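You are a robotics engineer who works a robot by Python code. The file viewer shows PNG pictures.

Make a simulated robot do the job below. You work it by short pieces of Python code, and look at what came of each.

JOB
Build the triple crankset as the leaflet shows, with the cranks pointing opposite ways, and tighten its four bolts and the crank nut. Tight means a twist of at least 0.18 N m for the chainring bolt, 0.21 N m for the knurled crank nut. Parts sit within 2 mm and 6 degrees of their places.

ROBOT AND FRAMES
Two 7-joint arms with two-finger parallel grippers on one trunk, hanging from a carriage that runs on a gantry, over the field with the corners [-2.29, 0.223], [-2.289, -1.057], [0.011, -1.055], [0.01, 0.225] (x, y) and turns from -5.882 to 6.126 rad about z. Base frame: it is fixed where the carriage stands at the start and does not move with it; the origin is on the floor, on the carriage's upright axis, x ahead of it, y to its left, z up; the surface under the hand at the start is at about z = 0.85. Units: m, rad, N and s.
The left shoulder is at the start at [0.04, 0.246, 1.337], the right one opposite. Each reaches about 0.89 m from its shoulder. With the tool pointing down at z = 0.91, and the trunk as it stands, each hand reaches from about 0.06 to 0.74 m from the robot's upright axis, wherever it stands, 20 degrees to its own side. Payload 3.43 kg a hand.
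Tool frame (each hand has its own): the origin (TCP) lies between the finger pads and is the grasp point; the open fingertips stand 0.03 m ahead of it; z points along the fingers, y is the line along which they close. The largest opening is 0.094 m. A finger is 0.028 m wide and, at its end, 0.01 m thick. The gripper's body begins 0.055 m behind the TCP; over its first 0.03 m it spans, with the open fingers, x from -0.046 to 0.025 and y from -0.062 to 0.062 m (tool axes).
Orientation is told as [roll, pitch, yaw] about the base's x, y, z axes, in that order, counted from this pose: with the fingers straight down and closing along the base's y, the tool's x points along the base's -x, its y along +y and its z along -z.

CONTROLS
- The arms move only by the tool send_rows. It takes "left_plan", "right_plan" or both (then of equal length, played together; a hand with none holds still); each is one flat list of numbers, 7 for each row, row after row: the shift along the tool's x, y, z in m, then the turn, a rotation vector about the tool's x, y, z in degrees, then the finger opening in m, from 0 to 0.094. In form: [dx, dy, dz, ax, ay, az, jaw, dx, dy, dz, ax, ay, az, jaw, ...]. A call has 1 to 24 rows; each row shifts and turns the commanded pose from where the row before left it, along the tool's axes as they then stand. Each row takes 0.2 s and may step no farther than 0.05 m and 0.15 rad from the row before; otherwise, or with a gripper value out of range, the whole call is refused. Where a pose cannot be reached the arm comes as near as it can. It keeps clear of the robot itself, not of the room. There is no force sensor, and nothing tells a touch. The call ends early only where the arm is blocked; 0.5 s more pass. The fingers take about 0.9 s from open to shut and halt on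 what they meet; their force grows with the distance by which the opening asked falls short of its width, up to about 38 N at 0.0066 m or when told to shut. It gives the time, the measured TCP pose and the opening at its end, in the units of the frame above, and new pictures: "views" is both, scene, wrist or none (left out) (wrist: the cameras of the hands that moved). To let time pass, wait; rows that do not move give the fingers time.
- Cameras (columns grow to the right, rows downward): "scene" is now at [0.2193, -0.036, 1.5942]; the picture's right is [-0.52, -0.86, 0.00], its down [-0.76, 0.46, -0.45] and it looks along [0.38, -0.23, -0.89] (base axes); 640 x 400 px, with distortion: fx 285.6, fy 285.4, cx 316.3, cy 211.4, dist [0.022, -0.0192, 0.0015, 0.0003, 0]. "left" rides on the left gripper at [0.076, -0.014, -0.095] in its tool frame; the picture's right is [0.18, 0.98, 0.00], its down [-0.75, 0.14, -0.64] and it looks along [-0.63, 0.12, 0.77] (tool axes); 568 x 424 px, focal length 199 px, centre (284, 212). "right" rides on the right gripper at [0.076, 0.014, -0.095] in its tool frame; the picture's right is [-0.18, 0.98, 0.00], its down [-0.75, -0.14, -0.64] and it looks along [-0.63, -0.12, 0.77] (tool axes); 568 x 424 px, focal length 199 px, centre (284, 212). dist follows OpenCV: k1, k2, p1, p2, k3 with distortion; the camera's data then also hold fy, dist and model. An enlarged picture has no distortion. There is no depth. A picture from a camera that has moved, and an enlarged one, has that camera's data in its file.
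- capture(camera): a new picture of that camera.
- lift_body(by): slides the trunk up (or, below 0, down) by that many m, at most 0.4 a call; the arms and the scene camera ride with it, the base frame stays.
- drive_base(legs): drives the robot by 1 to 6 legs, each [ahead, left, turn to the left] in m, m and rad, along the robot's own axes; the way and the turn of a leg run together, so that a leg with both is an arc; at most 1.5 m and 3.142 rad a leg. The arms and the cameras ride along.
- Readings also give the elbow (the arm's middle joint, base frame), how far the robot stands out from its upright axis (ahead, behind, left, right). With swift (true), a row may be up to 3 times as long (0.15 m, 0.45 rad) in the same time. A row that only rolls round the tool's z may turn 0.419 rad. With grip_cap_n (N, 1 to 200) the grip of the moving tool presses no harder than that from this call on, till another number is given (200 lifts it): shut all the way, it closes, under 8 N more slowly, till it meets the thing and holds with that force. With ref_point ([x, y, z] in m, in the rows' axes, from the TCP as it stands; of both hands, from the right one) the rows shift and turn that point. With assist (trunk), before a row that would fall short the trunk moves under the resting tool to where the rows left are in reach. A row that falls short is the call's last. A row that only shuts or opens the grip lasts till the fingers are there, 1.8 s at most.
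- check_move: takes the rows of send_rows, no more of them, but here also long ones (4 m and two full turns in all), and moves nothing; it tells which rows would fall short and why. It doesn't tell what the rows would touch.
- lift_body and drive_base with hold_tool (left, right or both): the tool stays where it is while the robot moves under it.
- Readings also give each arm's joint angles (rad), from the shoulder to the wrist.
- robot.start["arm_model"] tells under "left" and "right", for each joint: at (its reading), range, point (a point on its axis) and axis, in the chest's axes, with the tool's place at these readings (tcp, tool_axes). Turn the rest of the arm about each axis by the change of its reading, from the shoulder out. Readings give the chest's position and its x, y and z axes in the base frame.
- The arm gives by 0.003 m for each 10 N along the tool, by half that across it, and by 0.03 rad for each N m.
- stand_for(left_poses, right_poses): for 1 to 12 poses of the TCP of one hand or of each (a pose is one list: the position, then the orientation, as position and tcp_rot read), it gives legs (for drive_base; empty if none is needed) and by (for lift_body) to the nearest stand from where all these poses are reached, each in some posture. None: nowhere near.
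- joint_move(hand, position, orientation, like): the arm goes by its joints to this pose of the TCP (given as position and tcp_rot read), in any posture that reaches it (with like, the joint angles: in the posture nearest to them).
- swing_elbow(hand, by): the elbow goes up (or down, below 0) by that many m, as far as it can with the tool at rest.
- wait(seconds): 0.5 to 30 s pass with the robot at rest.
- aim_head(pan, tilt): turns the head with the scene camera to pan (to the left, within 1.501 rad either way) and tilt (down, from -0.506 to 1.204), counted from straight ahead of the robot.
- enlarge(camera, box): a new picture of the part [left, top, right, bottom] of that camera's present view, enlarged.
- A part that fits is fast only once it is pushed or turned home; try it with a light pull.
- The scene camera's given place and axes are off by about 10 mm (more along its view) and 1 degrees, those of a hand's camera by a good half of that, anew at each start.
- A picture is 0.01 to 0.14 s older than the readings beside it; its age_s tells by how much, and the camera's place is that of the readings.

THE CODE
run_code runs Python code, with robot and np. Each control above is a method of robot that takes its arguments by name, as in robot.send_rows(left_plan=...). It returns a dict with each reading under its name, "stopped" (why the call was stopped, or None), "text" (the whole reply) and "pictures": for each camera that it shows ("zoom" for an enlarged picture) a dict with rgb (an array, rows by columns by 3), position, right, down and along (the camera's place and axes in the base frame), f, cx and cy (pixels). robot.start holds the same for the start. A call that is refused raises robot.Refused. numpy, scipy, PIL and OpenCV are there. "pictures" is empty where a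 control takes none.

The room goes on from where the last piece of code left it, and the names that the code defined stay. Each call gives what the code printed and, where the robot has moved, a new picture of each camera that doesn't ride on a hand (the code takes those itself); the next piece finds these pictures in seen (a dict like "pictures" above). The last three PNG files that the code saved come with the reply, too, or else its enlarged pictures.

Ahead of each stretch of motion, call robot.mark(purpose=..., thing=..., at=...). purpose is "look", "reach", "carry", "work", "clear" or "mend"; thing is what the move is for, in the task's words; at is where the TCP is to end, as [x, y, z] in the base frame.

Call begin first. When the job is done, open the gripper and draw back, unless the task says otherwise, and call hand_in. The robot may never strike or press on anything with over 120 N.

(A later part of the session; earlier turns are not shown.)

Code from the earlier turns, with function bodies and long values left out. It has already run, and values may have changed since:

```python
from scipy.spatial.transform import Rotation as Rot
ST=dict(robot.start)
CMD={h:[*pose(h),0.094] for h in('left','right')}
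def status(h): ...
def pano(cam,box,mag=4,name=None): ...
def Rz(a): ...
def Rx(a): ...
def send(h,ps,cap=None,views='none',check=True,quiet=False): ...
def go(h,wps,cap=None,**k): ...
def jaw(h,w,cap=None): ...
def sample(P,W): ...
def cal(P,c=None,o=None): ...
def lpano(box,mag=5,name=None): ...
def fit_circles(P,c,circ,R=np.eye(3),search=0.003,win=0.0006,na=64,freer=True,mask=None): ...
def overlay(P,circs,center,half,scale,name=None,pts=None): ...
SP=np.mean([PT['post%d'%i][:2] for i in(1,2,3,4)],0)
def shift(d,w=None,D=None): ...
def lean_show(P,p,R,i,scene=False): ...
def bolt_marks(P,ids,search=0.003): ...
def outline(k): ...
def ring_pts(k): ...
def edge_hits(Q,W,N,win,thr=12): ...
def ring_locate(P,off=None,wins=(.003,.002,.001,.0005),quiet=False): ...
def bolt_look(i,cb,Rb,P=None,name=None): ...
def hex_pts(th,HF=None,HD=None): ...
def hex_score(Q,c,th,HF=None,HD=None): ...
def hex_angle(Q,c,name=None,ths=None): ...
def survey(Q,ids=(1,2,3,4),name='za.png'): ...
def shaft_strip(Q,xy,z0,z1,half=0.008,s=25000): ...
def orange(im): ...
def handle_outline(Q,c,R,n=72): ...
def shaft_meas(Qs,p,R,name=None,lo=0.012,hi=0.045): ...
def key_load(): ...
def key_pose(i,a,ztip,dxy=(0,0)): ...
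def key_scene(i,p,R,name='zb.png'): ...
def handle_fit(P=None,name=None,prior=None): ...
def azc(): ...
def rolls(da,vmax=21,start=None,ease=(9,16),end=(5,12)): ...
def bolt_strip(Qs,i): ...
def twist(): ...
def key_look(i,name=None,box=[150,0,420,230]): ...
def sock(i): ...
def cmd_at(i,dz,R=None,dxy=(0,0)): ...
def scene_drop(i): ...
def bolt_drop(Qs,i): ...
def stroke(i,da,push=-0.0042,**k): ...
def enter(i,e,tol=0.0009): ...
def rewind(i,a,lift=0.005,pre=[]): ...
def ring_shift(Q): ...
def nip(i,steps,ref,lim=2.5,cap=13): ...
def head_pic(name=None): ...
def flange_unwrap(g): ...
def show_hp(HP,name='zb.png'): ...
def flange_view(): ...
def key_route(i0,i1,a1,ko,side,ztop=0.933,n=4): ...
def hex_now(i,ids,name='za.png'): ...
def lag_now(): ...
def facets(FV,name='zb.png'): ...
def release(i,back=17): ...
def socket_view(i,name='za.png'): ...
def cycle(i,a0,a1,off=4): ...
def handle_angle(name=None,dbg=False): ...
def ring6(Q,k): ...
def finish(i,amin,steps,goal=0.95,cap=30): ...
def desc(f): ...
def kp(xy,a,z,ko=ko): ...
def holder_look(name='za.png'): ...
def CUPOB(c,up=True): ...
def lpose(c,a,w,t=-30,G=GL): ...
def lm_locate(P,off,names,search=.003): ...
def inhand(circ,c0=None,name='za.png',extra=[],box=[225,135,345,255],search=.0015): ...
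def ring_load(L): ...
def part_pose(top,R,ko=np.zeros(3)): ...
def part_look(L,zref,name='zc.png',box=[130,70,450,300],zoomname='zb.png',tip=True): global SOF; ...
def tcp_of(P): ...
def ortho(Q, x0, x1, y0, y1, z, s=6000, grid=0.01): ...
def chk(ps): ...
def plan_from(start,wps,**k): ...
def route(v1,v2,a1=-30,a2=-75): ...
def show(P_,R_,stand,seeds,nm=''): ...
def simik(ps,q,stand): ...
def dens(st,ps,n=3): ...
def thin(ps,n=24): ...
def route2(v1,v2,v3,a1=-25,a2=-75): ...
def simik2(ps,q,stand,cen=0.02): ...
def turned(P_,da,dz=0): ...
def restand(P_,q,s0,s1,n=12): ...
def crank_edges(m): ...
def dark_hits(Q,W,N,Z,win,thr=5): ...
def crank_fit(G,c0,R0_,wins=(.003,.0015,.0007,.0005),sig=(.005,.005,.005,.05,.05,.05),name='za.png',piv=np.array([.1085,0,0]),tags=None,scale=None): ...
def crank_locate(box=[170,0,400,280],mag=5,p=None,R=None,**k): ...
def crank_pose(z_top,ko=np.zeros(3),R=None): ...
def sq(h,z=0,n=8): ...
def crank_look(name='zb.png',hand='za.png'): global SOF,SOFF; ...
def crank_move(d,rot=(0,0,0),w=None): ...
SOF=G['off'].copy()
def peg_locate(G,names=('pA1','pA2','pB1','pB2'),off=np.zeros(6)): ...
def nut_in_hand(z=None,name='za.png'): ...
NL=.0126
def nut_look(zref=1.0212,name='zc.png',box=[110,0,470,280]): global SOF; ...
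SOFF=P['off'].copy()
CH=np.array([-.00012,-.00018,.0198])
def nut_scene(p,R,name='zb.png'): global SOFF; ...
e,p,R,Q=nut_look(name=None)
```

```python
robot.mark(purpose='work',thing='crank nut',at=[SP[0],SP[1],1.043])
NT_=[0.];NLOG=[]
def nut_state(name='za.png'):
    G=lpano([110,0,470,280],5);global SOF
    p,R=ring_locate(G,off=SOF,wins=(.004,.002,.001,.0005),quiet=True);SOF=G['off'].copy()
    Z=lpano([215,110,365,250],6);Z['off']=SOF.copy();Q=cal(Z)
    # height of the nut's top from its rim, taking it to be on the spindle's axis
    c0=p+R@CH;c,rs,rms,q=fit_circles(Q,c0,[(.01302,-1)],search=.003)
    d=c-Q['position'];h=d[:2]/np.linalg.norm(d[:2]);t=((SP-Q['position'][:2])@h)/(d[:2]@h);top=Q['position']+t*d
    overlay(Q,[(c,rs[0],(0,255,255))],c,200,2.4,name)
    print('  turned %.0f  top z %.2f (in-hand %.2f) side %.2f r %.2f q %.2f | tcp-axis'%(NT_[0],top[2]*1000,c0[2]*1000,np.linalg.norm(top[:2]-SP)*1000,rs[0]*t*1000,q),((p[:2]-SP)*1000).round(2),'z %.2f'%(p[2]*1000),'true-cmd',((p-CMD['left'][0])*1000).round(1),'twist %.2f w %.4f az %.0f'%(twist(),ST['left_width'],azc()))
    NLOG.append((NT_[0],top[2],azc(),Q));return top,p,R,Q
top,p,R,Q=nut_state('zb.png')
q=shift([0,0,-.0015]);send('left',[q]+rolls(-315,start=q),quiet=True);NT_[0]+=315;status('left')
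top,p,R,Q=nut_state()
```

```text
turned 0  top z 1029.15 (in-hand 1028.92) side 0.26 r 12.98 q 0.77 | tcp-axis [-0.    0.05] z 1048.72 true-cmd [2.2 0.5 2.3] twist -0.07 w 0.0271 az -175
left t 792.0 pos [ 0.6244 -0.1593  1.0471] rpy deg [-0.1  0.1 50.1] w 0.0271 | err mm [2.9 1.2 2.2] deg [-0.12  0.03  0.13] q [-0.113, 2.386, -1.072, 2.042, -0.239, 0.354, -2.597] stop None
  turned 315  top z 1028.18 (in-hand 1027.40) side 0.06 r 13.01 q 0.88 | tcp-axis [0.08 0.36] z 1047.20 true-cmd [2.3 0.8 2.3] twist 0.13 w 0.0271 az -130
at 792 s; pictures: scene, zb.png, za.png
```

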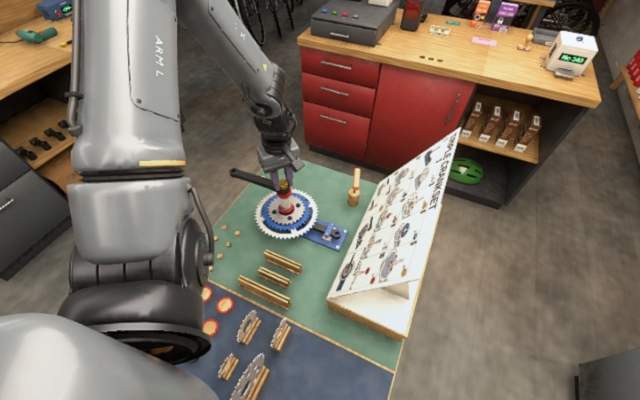

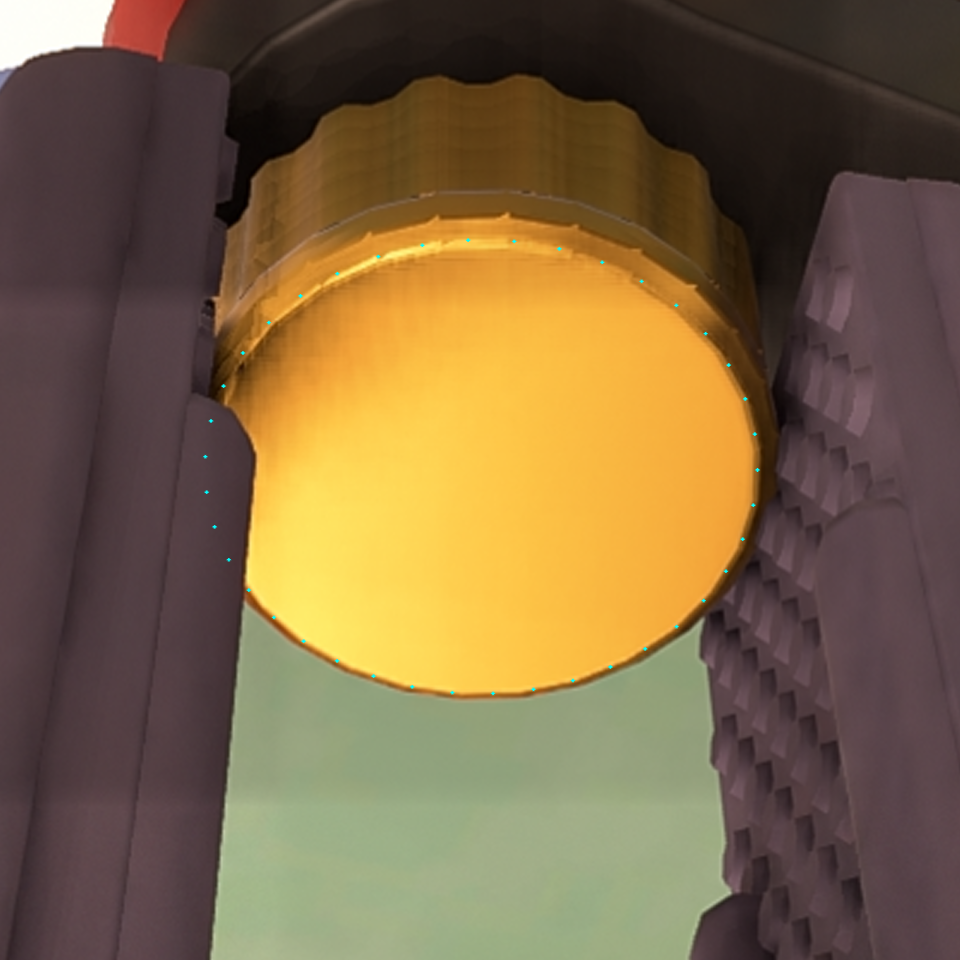

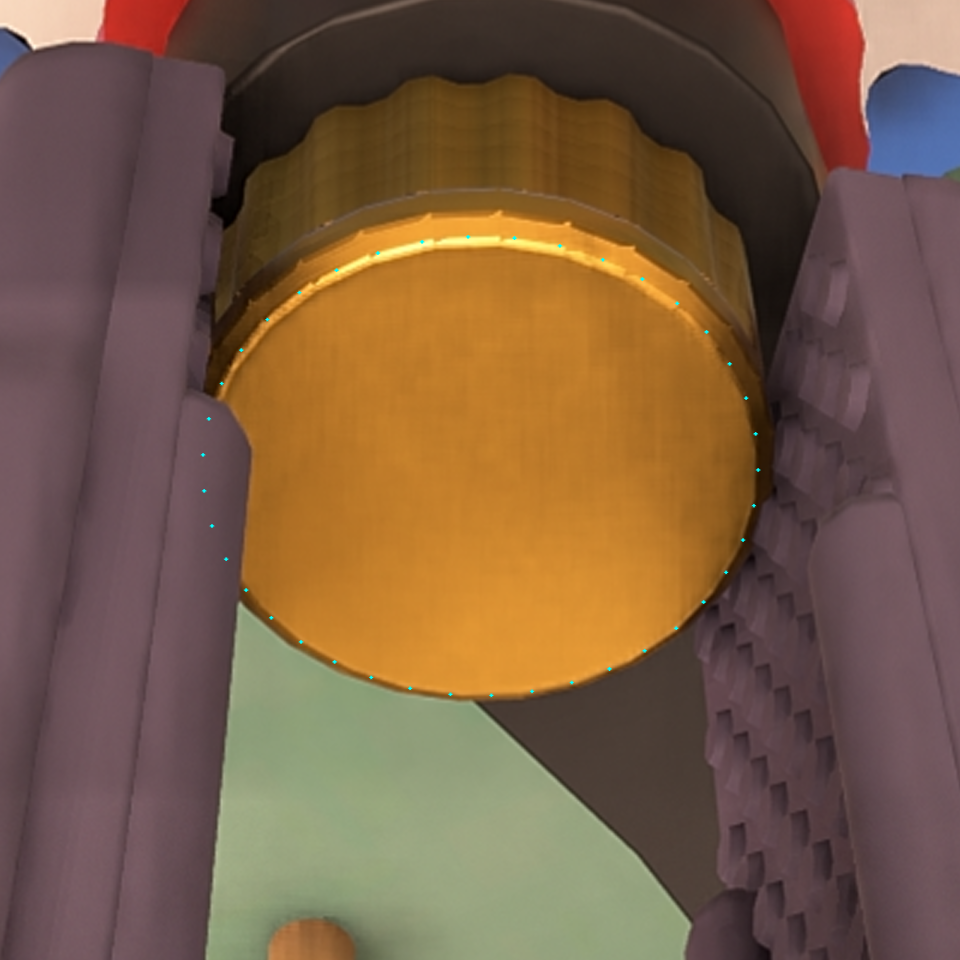

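```python
def nut_rewind(dz,da=315,w=.036):
    p,R,_=CMD['left'];a=(p,R,w);b=(p+[0,0,dz],Rz(6)@R,w)
    send('left',[a,b]+rolls(da-6,start=b,ease=(14,20)),quiet=True)
def nut_turn(da,push=.0013,cap=20,**k):
    p,R,_=CMD['left'];a=(p,R,0.);b=(p-[0,0,push],Rz(-5)@R,0.)
    send('left',[a,b]+rolls(-(da-5),start=b,ease=(12,18),**k),cap=cap,quiet=True);NT_[0]+=da
nut_rewind(.0008)
top,p,R,Q=nut_state()
```

```text
turned 315  top z 1028.16 (in-hand 1027.10) side 0.24 r 12.92 q 0.94 | tcp-axis [-0.15 -0.89] z 1046.90 true-cmd [ 2.1 -0.5  1.2] twist 0.33 w 0.0362 az -175
at 797 s; pictures: scene, za.png
```

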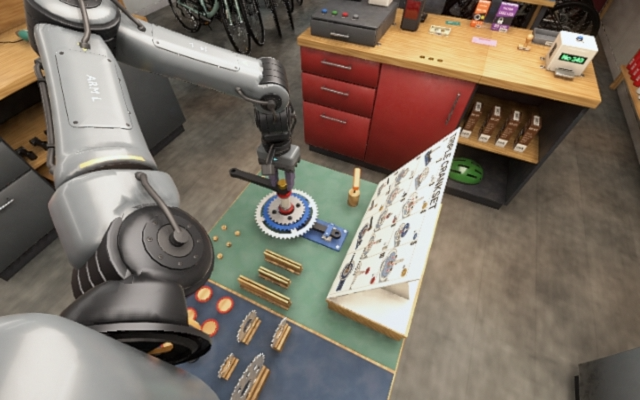

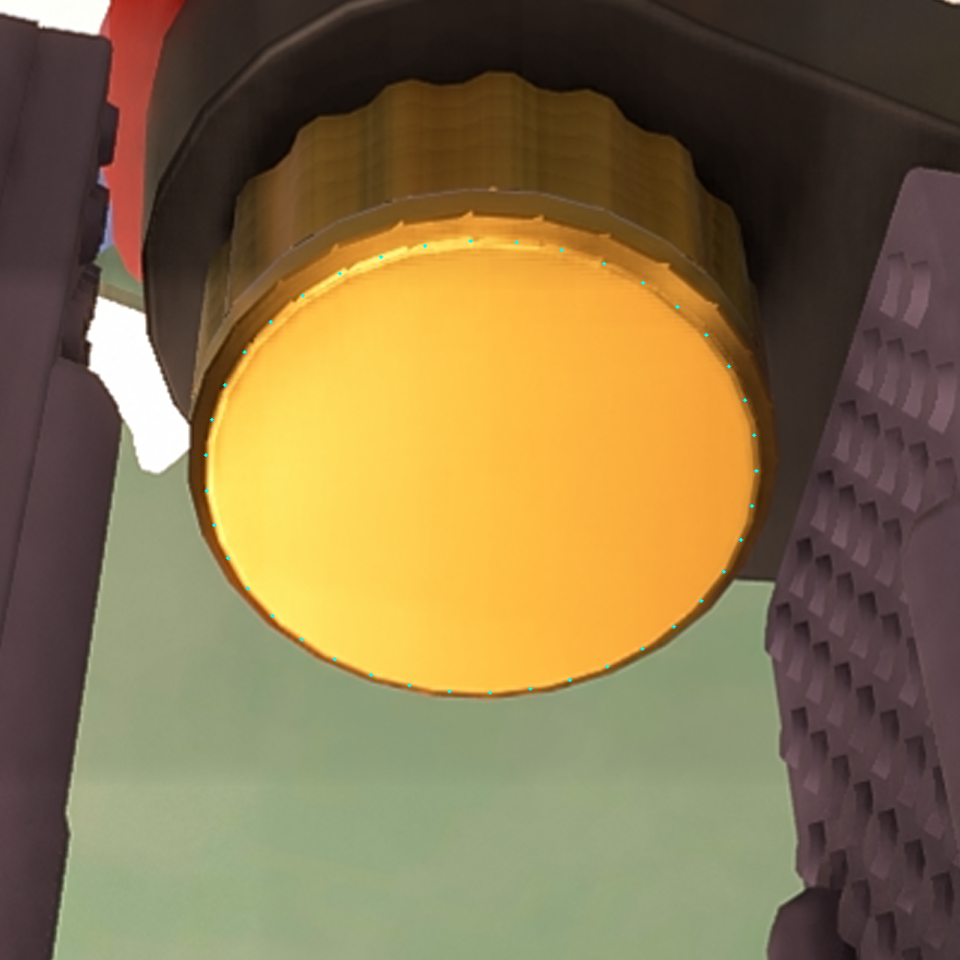

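```python
def nut_turn(da,push=.0013,cap=20,dxy=(0,0),**k):
    p,R,_=CMD['left'];a=(p,R,0.);b=(p+[dxy[0],dxy[1],-push],Rz(-5)@R,0.)
    send('left',[a,b]+rolls(-(da-5),start=b,ease=(12,18),**k),cap=cap,quiet=True);NT_[0]+=da
nut_turn(315,push=.0015,dxy=(0,.0002))
top,p,R,Q=nut_state('zb.png')
nut_rewind(.0009)
top,p,R,Q=nut_state()
```

```text
turned 630  top z 1027.05 (in-hand 1025.58) side 0.01 r 13.01 q 0.86 | tcp-axis [-0.23  0.02] z 1045.38 true-cmd [2.  0.2 1.2] twist -0.10 w 0.0273 az -130
  turned 630  top z 1027.08 (in-hand 1025.96) side 0.25 r 12.93 q 0.94 | tcp-axis [-0.78 -0.18] z 1045.76 true-cmd [1.4 0.  0.7] twist 0.44 w 0.0365 az -175
at 806 s; pictures: scene, zb.png, za.png
```

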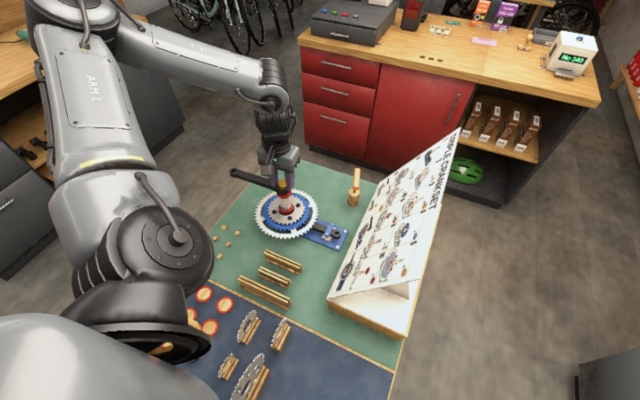

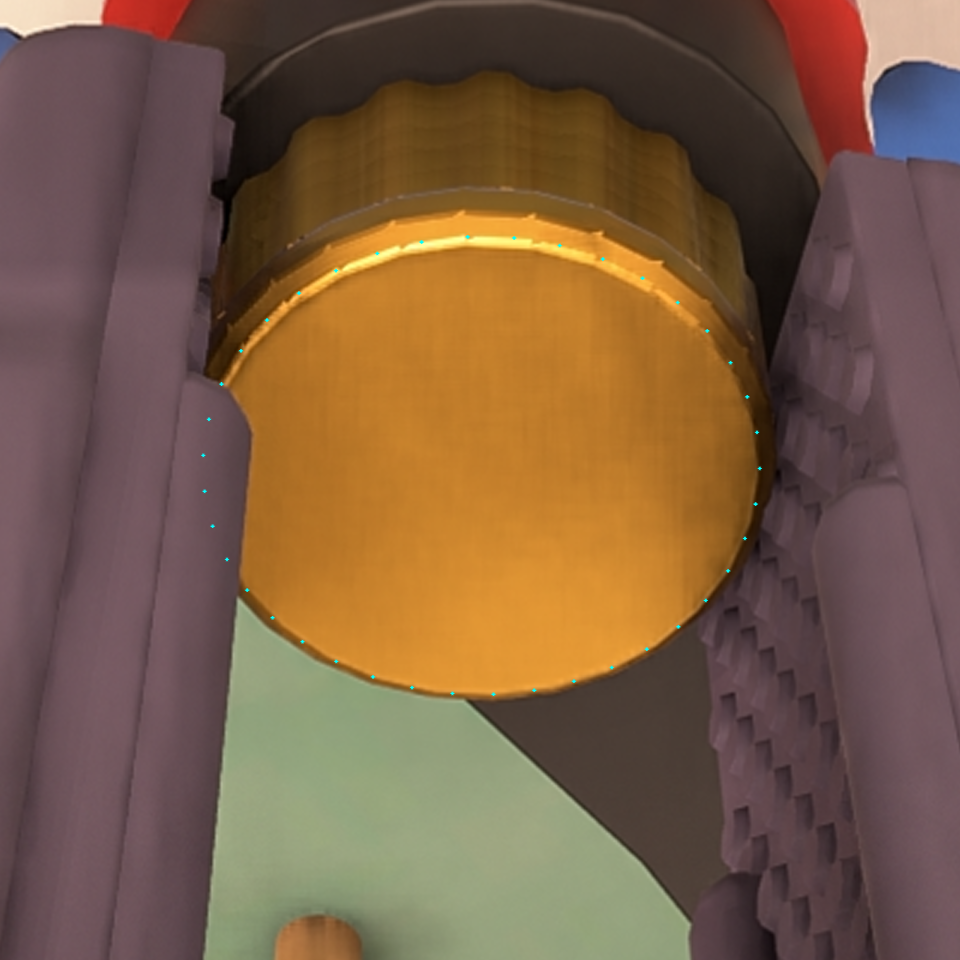

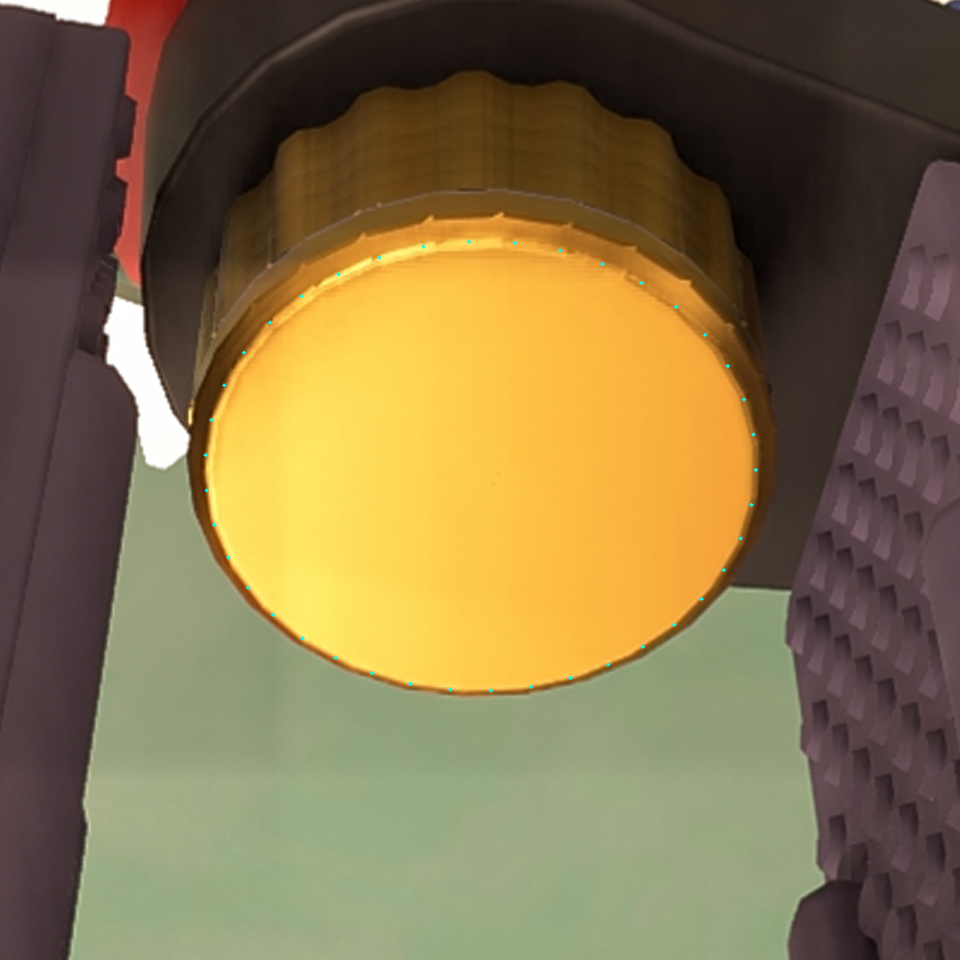

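```python
nut_turn(315,push=.0013,dxy=(.0004,0))
top,p,R,Q=nut_state('zb.png')
nut_rewind(.0016)
top,p,R,Q=nut_state()
def crank_tilt(name='zc.png',R0_=None):
    G=lpano([110,0,500,280],5);p,R=ring_locate(G,off=SOF,wins=(.002,.001,.0005),quiet=True)
    Rw0=Rx(-2.)@Rz(90) if R0_ is None else R0_
    c,Rc=crank_fit(G,R.T@(np.r_[SP,1.0113]-p),R.T@Rw0,wins=(.005,.003,.0015,.0007),sig=(.0005,.001,.001,.005,.05,.02),piv=np.zeros(3),name=name,scale=.7)
    cw=p+R@c;Rw=R@Rc;print('  crank hole',((cw[:2]-SP)*1000).round(2),'top z %.4f'%cw[2],'deg',np.degrees(Rot.from_matrix(Rw@Rz(90).T).as_rotvec()).round(2));return cw,Rw
cw,Rw=crank_tilt(R0_=Rx(-3.5)@Rz(90))
```

```text
turned 945  top z 1025.97 (in-hand 1024.75) side 0.03 r 13.01 q 0.84 | tcp-axis [-0.47 -0.16] z 1044.55 true-cmd [1.3 0.  0.7] twist 0.02 w 0.0274 az -130
  turned 945  top z 1026.06 (in-hand 1026.58) side 0.25 r 12.91 q 0.94 | tcp-axis [ 0.45 -0.29] z 1046.38 true-cmd [ 2.3 -0.1  1. ] twist 0.16 w 0.0362 az -175
  crank hole in tool mm [ 0.81  0.56 35.26] change mm [ 0.23  0.25 -0.15] deg [-0.04 -0.78  0.05] edges 128/151 [24 54 19 12  8 11]
  crank hole [-0.25  0.22] top z 1.0111 deg [-2.72 -0.04  0.05]
at 816 s; pictures: scene, zb.png, za.png, zc.png
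```

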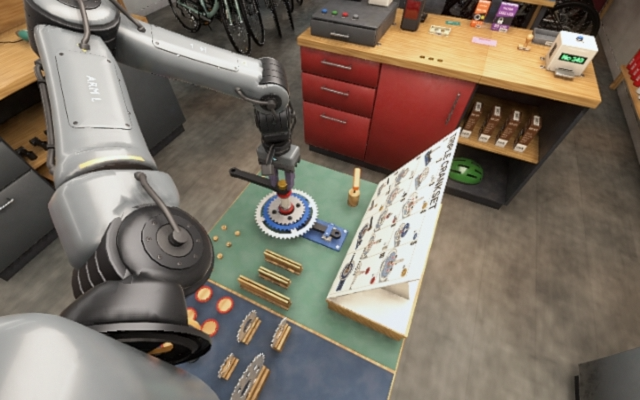

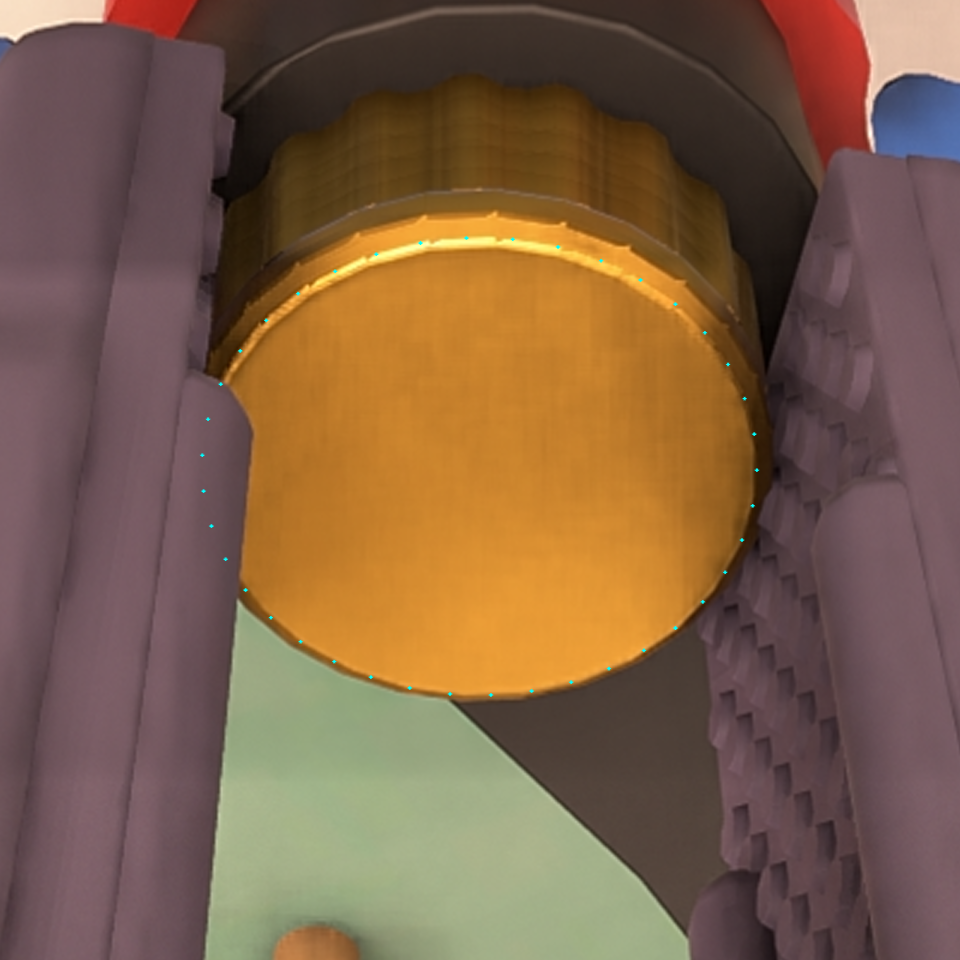

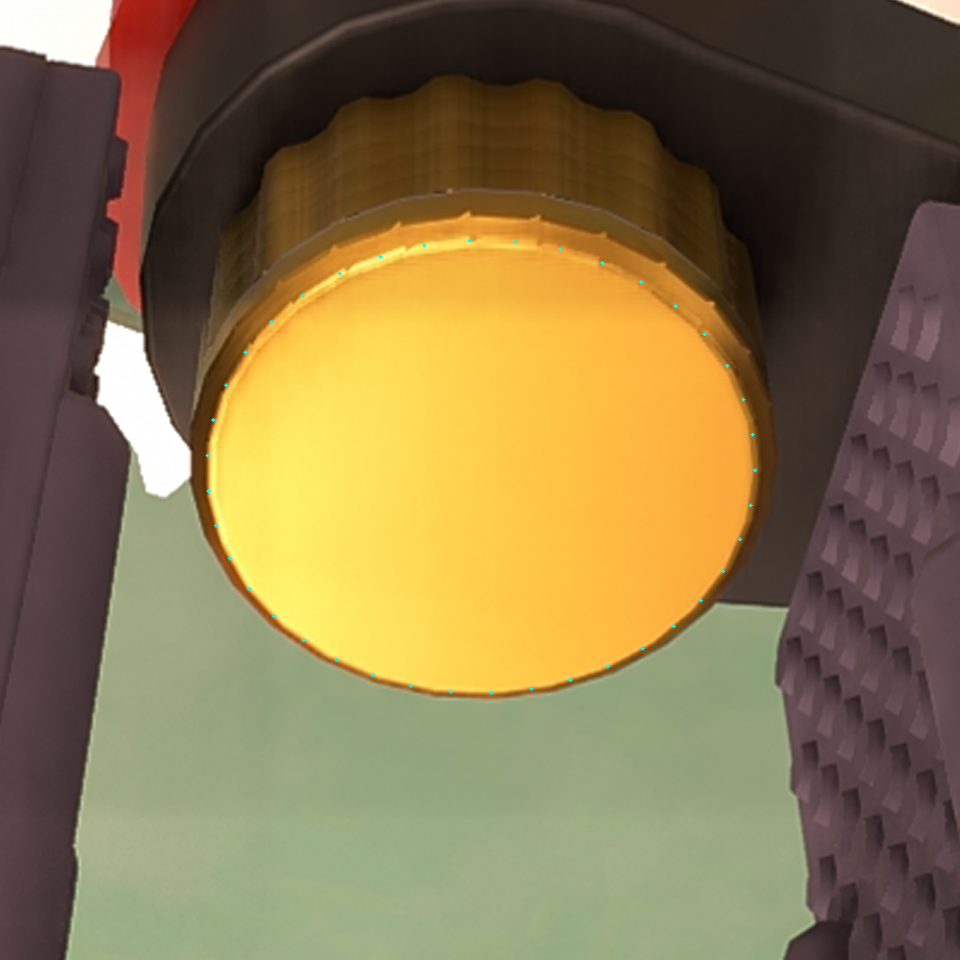

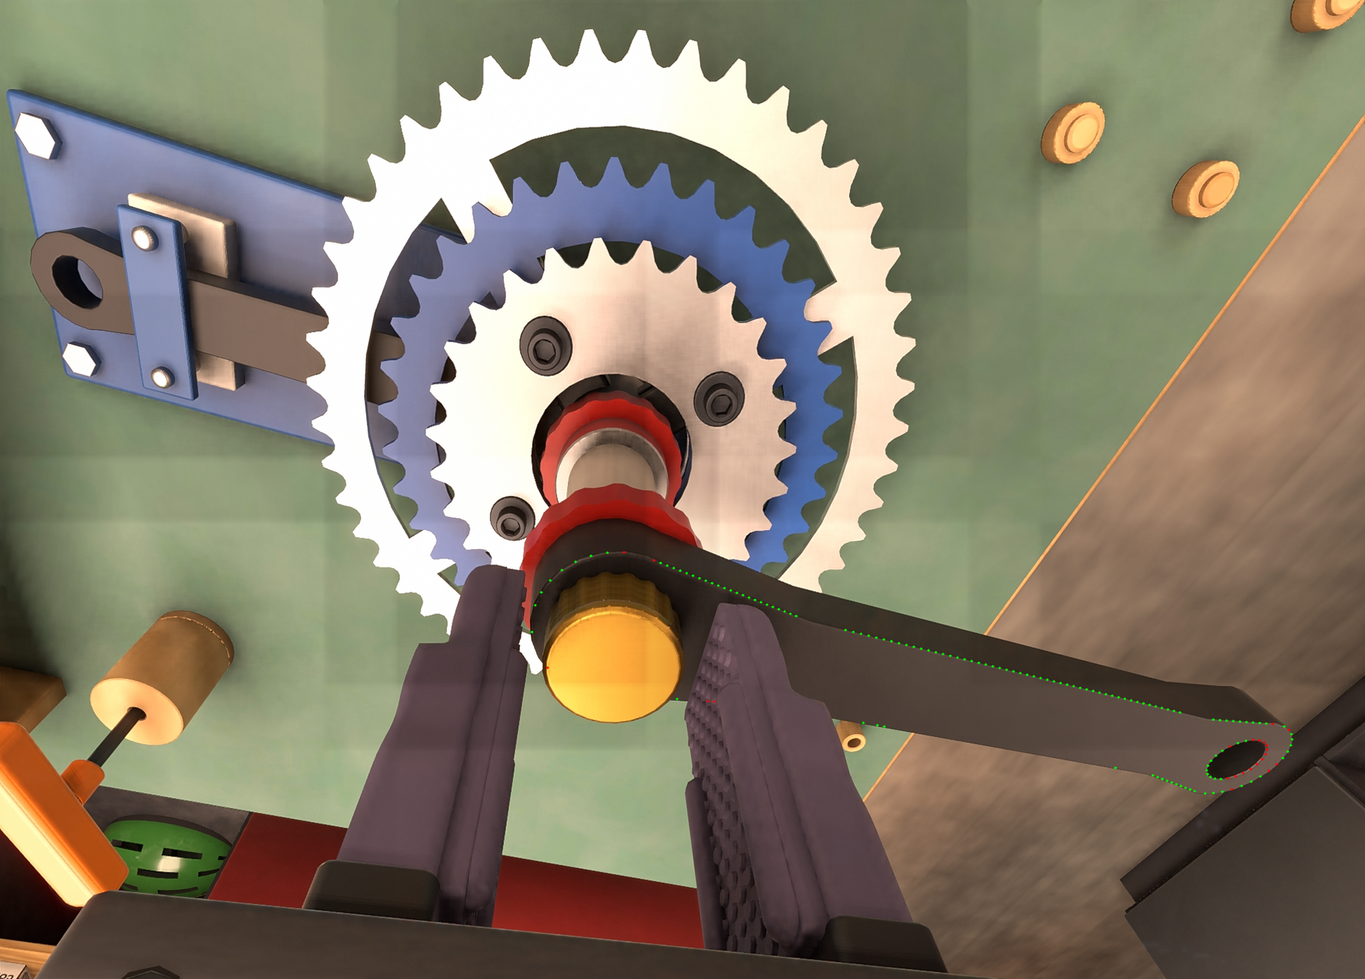

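```python
def lobes(Q,ztop,n=18,show=False):
    d=Q['position'][:2]-SP;a0=np.arctan2(d[1],d[0]);th=a0+np.radians(np.arange(-52,52.1,.5));U=np.stack([np.cos(th),np.sin(th),0*th],1)
    t=np.linspace(.0125,.0158,67);W=np.r_[SP,ztop-.0128]+t[None,:,None]*U[:,None];f=lambda X:(lambda s:s[...,0]-s[...,2])(sample(Q,X))
    v=f(W-.00013*U[:,None])-f(W+.00013*U[:,None]);k=np.clip(v.argmax(1),1,65);i=np.arange(len(th));y0,y1,y2=v[i,k-1],v[i,k],v[i,k+1];r=t[k]+.5*(y0-y2)/(y0-2*y1+y2-1e-9)*(t[1]-t[0])
    A=np.c_[np.ones_like(th),np.cos(th-a0),np.sin(th-a0),np.cos(n*th),np.sin(n*th)];x=np.linalg.lstsq(A,r,rcond=None)[0]
    return (np.degrees(np.arctan2(x[4],x[3]))/n)%(360/n),np.hypot(x[3],x[4])*1000,np.std(r-A@x)*1000,(x[0]+x[1])*1000
for nt,z,az,Q in NLOG:
    ph,amp,rms,r0=lobes(Q,z);print('turned %d az %d phase %.1f  phase+turn %.1f amp %.2f rms %.2f r %.2f'%(nt,az,ph,(ph+nt)%20,amp,rms,r0),'z+pitch %.2f'%(z*1000+nt/360*1.25))
```

```text
turned 0 az -175 phase 6.8  phase+turn 6.8 amp 0.31 rms 0.08 r 14.13 z+pitch 1029.15
turned 315 az -130 phase 12.4  phase+turn 7.4 amp 0.31 rms 0.08 r 14.07 z+pitch 1029.28
turned 315 az -175 phase 12.4  phase+turn 7.4 amp 0.31 rms 0.09 r 14.16 z+pitch 1029.26
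turned 630 az -129 phase 17.3  phase+turn 7.3 amp 0.31 rms 0.09 r 14.08 z+pitch 1029.23
turned 630 az -174 phase 17.9  phase+turn 7.9 amp 0.30 rms 0.09 r 14.16 z+pitch 1029.27
turned 945 az -129 phase 2.9  phase+turn 7.9 amp 0.31 rms 0.08 r 14.06 z+pitch 1029.25
turned 945 az -174 phase 2.6  phase+turn 7.6 amp 0.31 rms 0.10 r 14.12 z+pitch 1029.34
at 816 s; pictures: none, as the robot has not moved
```

```python
def rep():
    nt,z,az,Q=NLOG[-1];ph,amp,rms,r0=lobes(Q,z);print('   phase %.1f phase+turn %.1f (amp %.2f rms %.2f)  z+pitch %.2f -> true turn by height %.0f'%(ph,(ph+nt)%20,amp,rms,z*1000+nt/360*1.25,(1029.27-z*1000)/1.25*360))
nut_turn(315,push=.0013,dxy=(0,.0001))
top,p,R,Q=nut_state('zb.png');rep();status('left')
```

```text
turned 1260  top z 1025.01 (in-hand 1025.02) side 0.02 r 13.01 q 0.88 | tcp-axis [0.25 0.73] z 1044.82 true-cmd [2.1 0.8 0.7] twist 0.02 w 0.0273 az -130
   phase 8.1 phase+turn 8.1 (amp 0.31 rms 0.08)  z+pitch 1029.38 -> true turn by height 1227
left t 820.6 pos [ 0.6243 -0.1605  1.0463] rpy deg [-0.3  0.2 50. ] w 0.0273 | err mm [ 2.4 -0.3  2.2] deg [-0.32 -0.11  0.02] q [-0.099, 2.372, -1.073, 2.039, -0.255, 0.349, -2.608] stop None
at 821 s; pictures: scene, zb.png
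```

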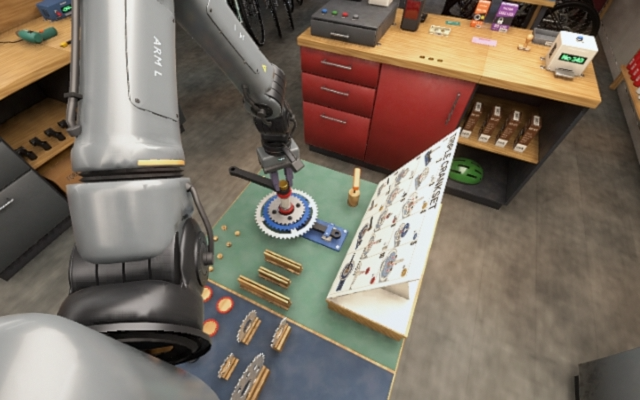

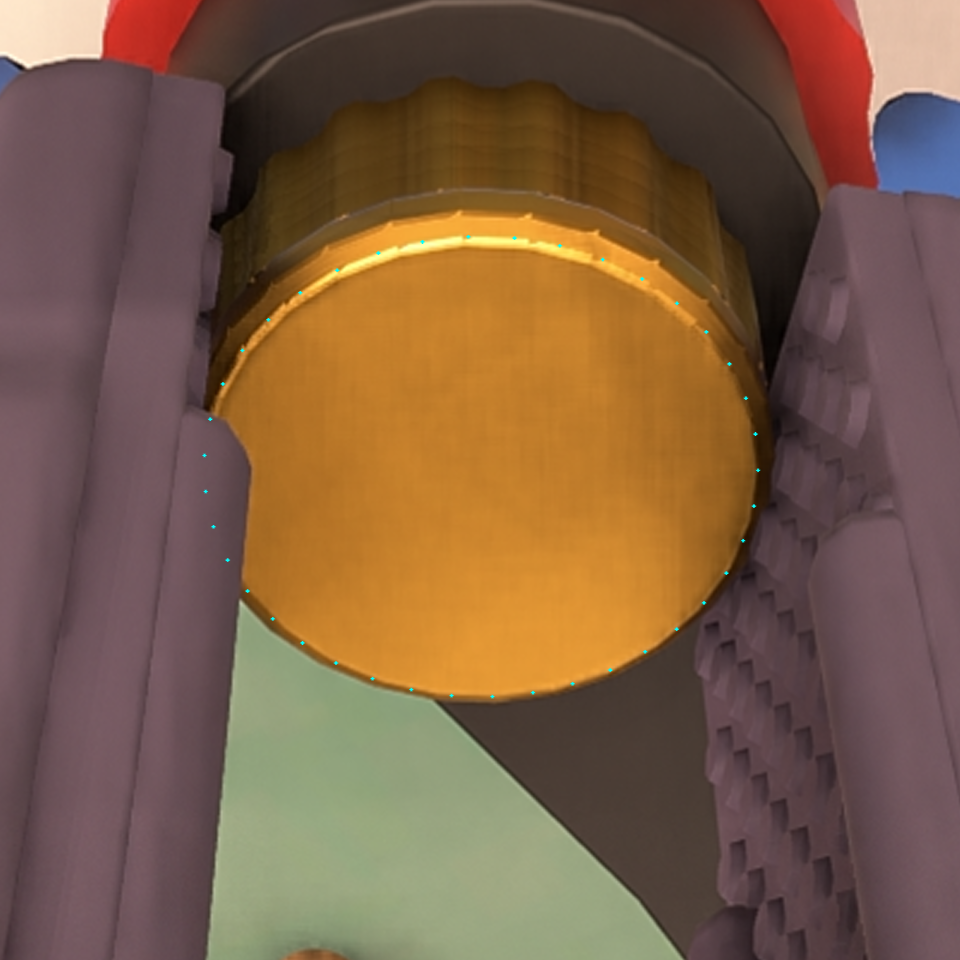

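```python
nut_rewind(.0009)
top,p,R,Q=nut_state('zb.png');rep()
cw,Rw=crank_tilt(R0_=Rx(-1.5)@Rz(90))
nut_turn(160,push=.0008,cap=20)
top,p,R,Q=nut_state();rep()
```

```text
turned 1260  top z 1024.92 (in-hand 1025.68) side 0.26 r 12.93 q 0.92 | tcp-axis [-0.1 -0.1] z 1045.47 true-cmd [1.7 0.  0.5] twist 0.33 w 0.0361 az -175
   phase 8.8 phase+turn 8.8 (amp 0.31 rms 0.09)  z+pitch 1029.29 -> true turn by height 1254
  crank hole in tool mm [ 0.3  -0.17 34.87] change mm [-0.17  0.22 -0.67] deg [-0.18 -0.78  0.1 ] edges 118/146 [20 50 18 14  7  9]
  crank hole [-0.22 -0.19] top z 1.0106 deg [-0.72 -0.17  0.1 ]
  turned 1420  top z 1024.33 (in-hand 1025.07) side 0.31 r 12.98 q 0.72 | tcp-axis [-0.88 -0.95] z 1044.87 true-cmd [ 0.9 -0.8  0.7] twist 0.47 w 0.0272 az 25
   phase 12.2 phase+turn 12.2 (amp 0.32 rms 0.09)  z+pitch 1029.26 -> true turn by height 1424
at 828 s; pictures: scene, zb.png, zc.png, za.png
```

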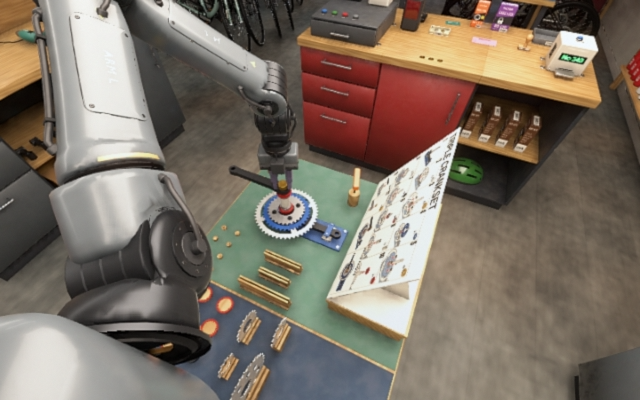

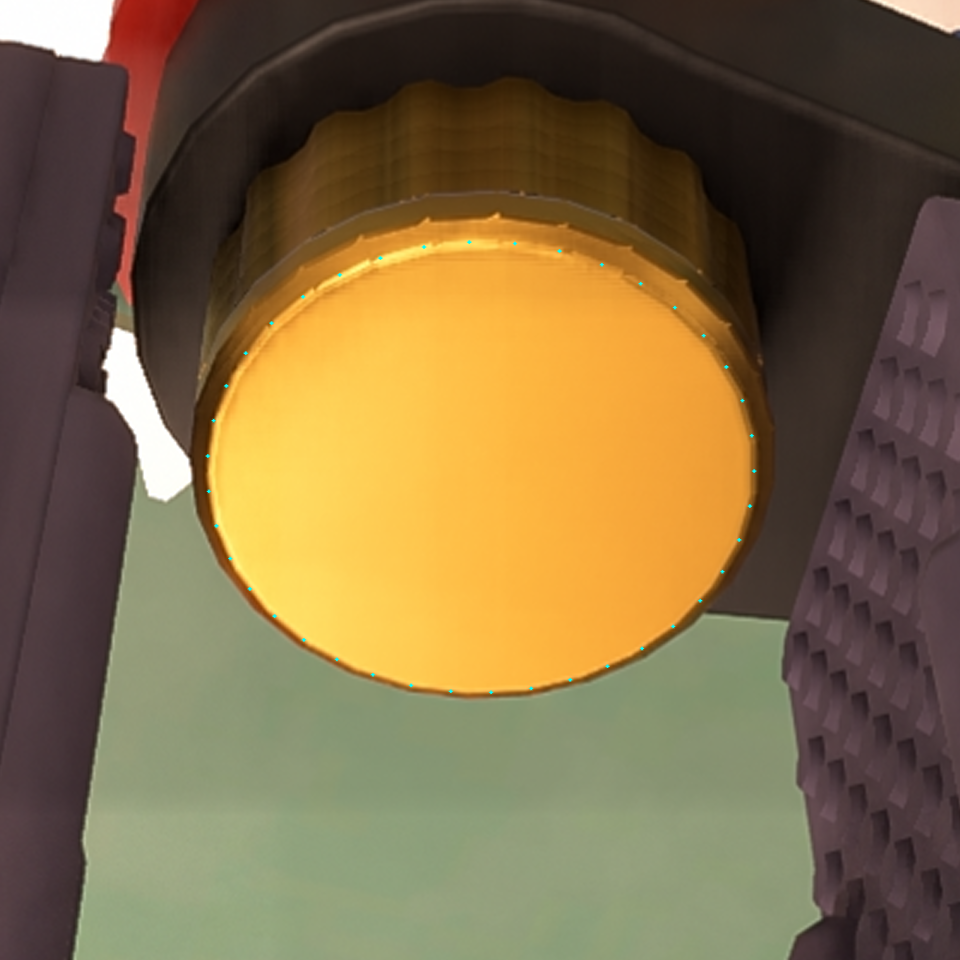

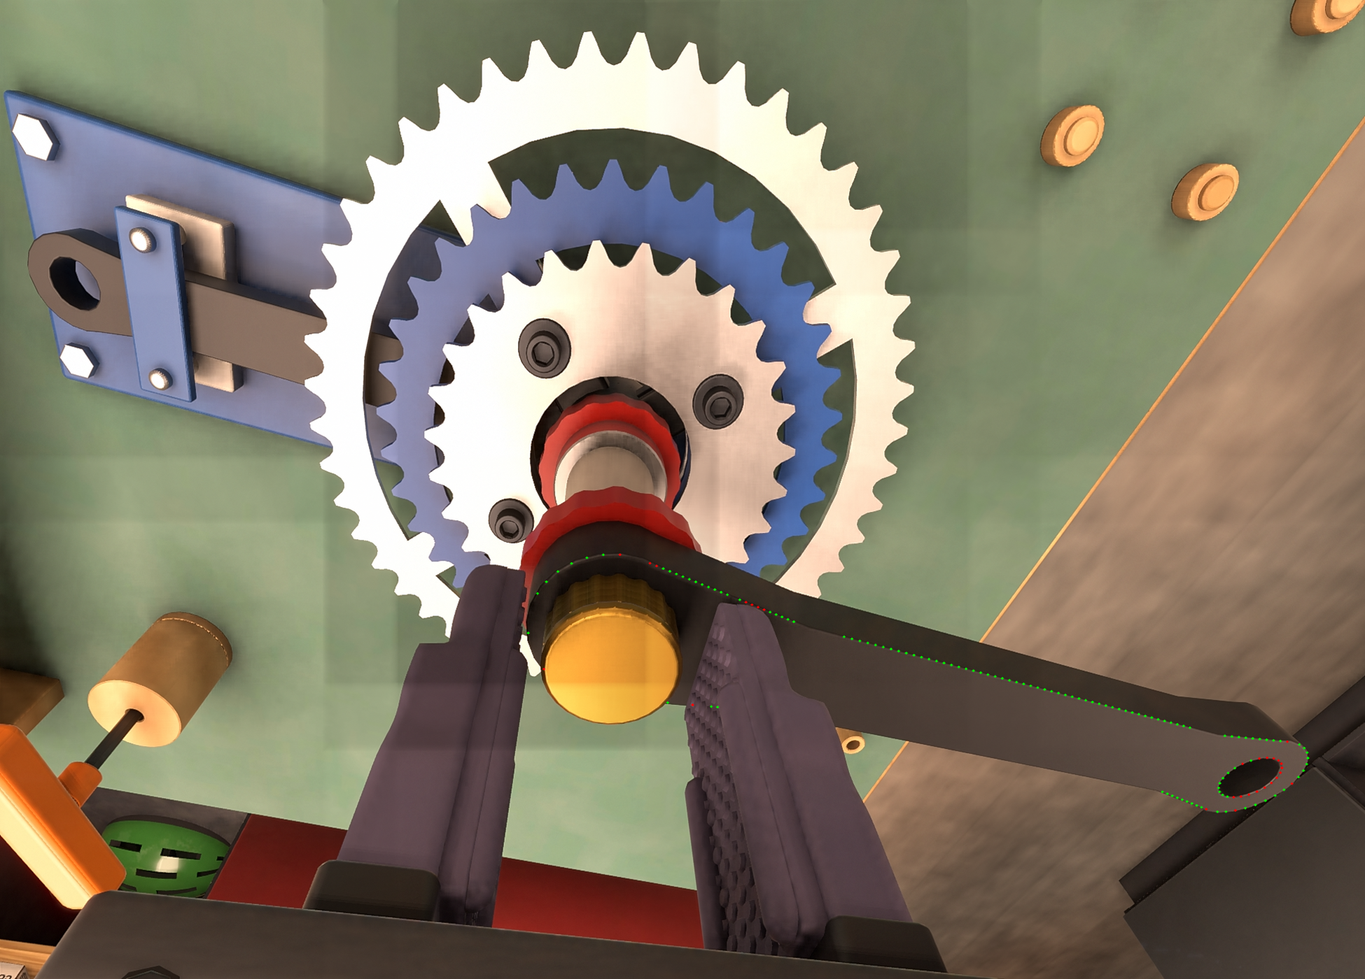

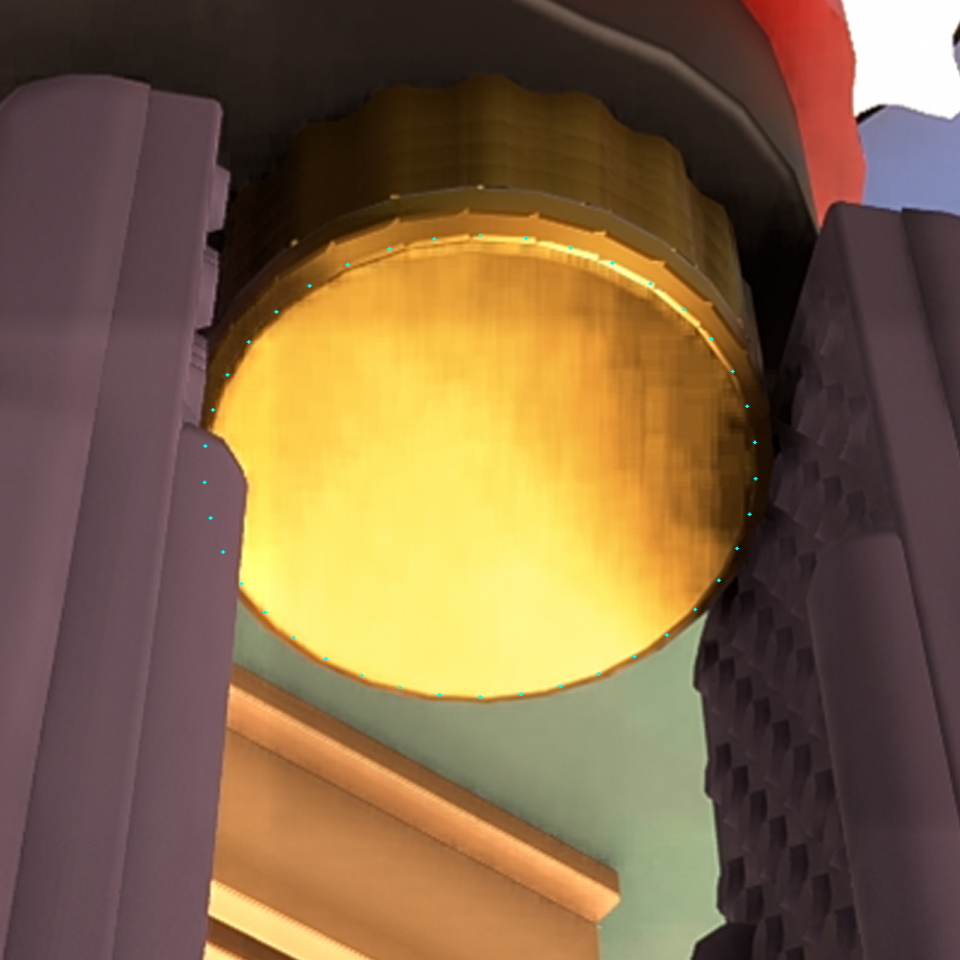

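```python
def nut_more(da,cap=None,vmax=10):
    send('left',rolls(-da,vmax=vmax,ease=(6,),end=(5,)),cap=cap,quiet=True);NT_[0]+=da
    top,p,R,Q=nut_state();rep();return top,p,R,Q
top,p,R,Q=nut_more(30)
```

```text
turned 1450  top z 1023.87 (in-hand 1025.13) side 0.61 r 13.06 q 0.70 | tcp-axis [-0.99 -0.5 ] z 1044.93 true-cmd [ 0.8 -0.4  0.7] twist 0.44 w 0.0271 az -5
   phase 12.6 phase+turn 2.6 (amp 0.31 rms 0.09)  z+pitch 1028.90 -> true turn by height 1555
at 829 s; pictures: scene, za.png
```

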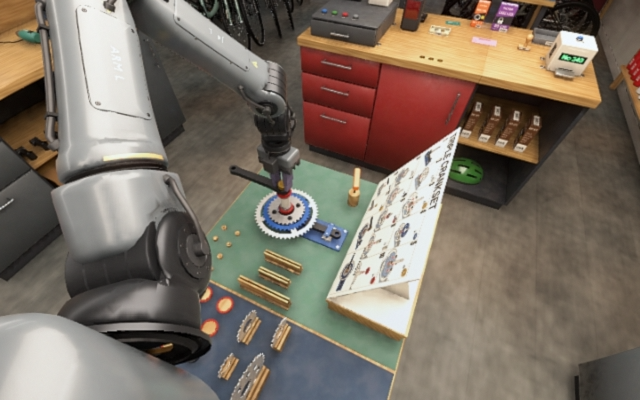

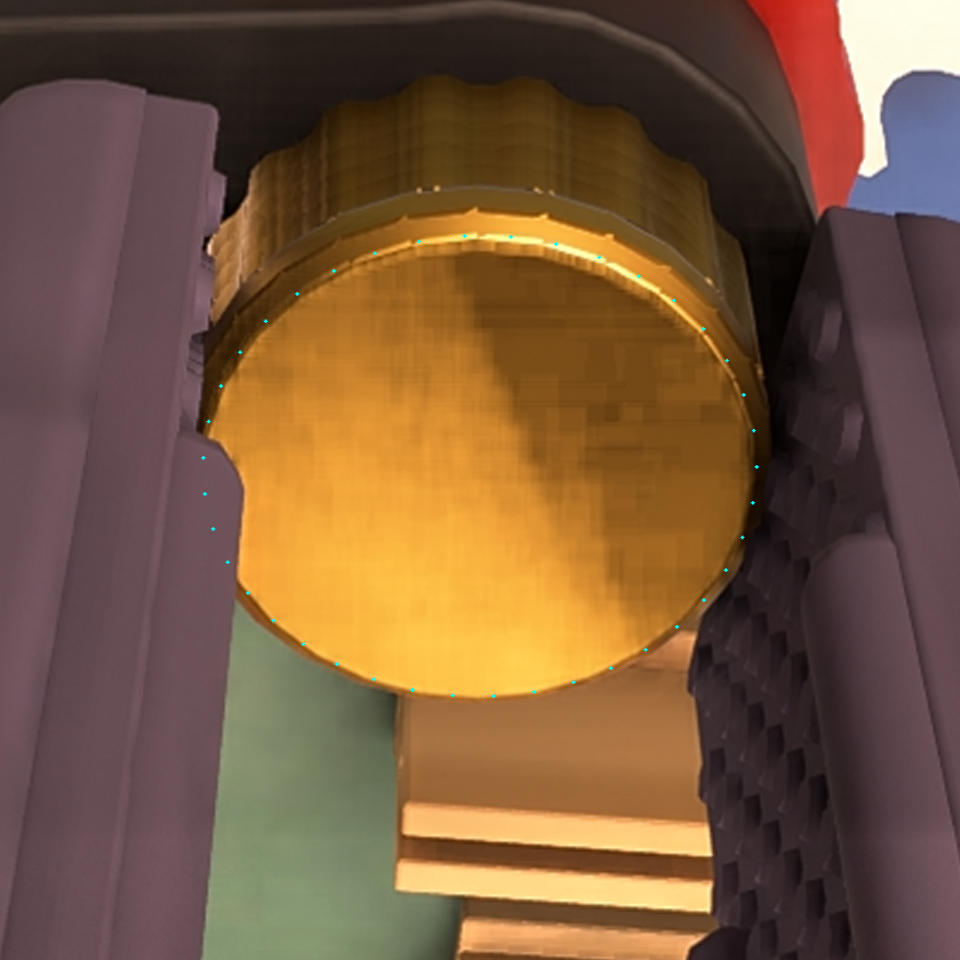

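```python
jaw('left',0.0,cap=200)
top,p,R,Q=nut_more(12,vmax=5)
status('left')
```

```text
left t 830.1 pos [ 0.6249 -0.1594  1.0453] rpy deg [  0.1   0.1 175.4] w 0.0268 | err mm [3.  0.8 1.1] deg [-0.07 -0.11  0.44] q [0.243, 2.244, -1.101, 2.025, -0.621, 0.3, -0.552] stop None
  turned 1462  top z 1023.98 (in-hand 1025.00) side 0.26 r 13.02 q 0.70 | tcp-axis [-1.29  0.08] z 1044.80 true-cmd [0.5 0.2 0.6] twist 0.58 w 0.0268 az -17
   phase 1.6 phase+turn 3.6 (amp 0.32 rms 0.08)  z+pitch 1029.05 -> true turn by height 1524
left t 831.1 pos [ 0.6231 -0.1595  1.0448] rpy deg [  0.1   0.  163.6] w 0.0268 | err mm [1.2 0.7 0.6] deg [-0.05  0.02  0.58] q [0.211, 2.255, -1.096, 2.026, -0.59, 0.307, -0.75] stop None
at 831 s; pictures: scene, za.png
```

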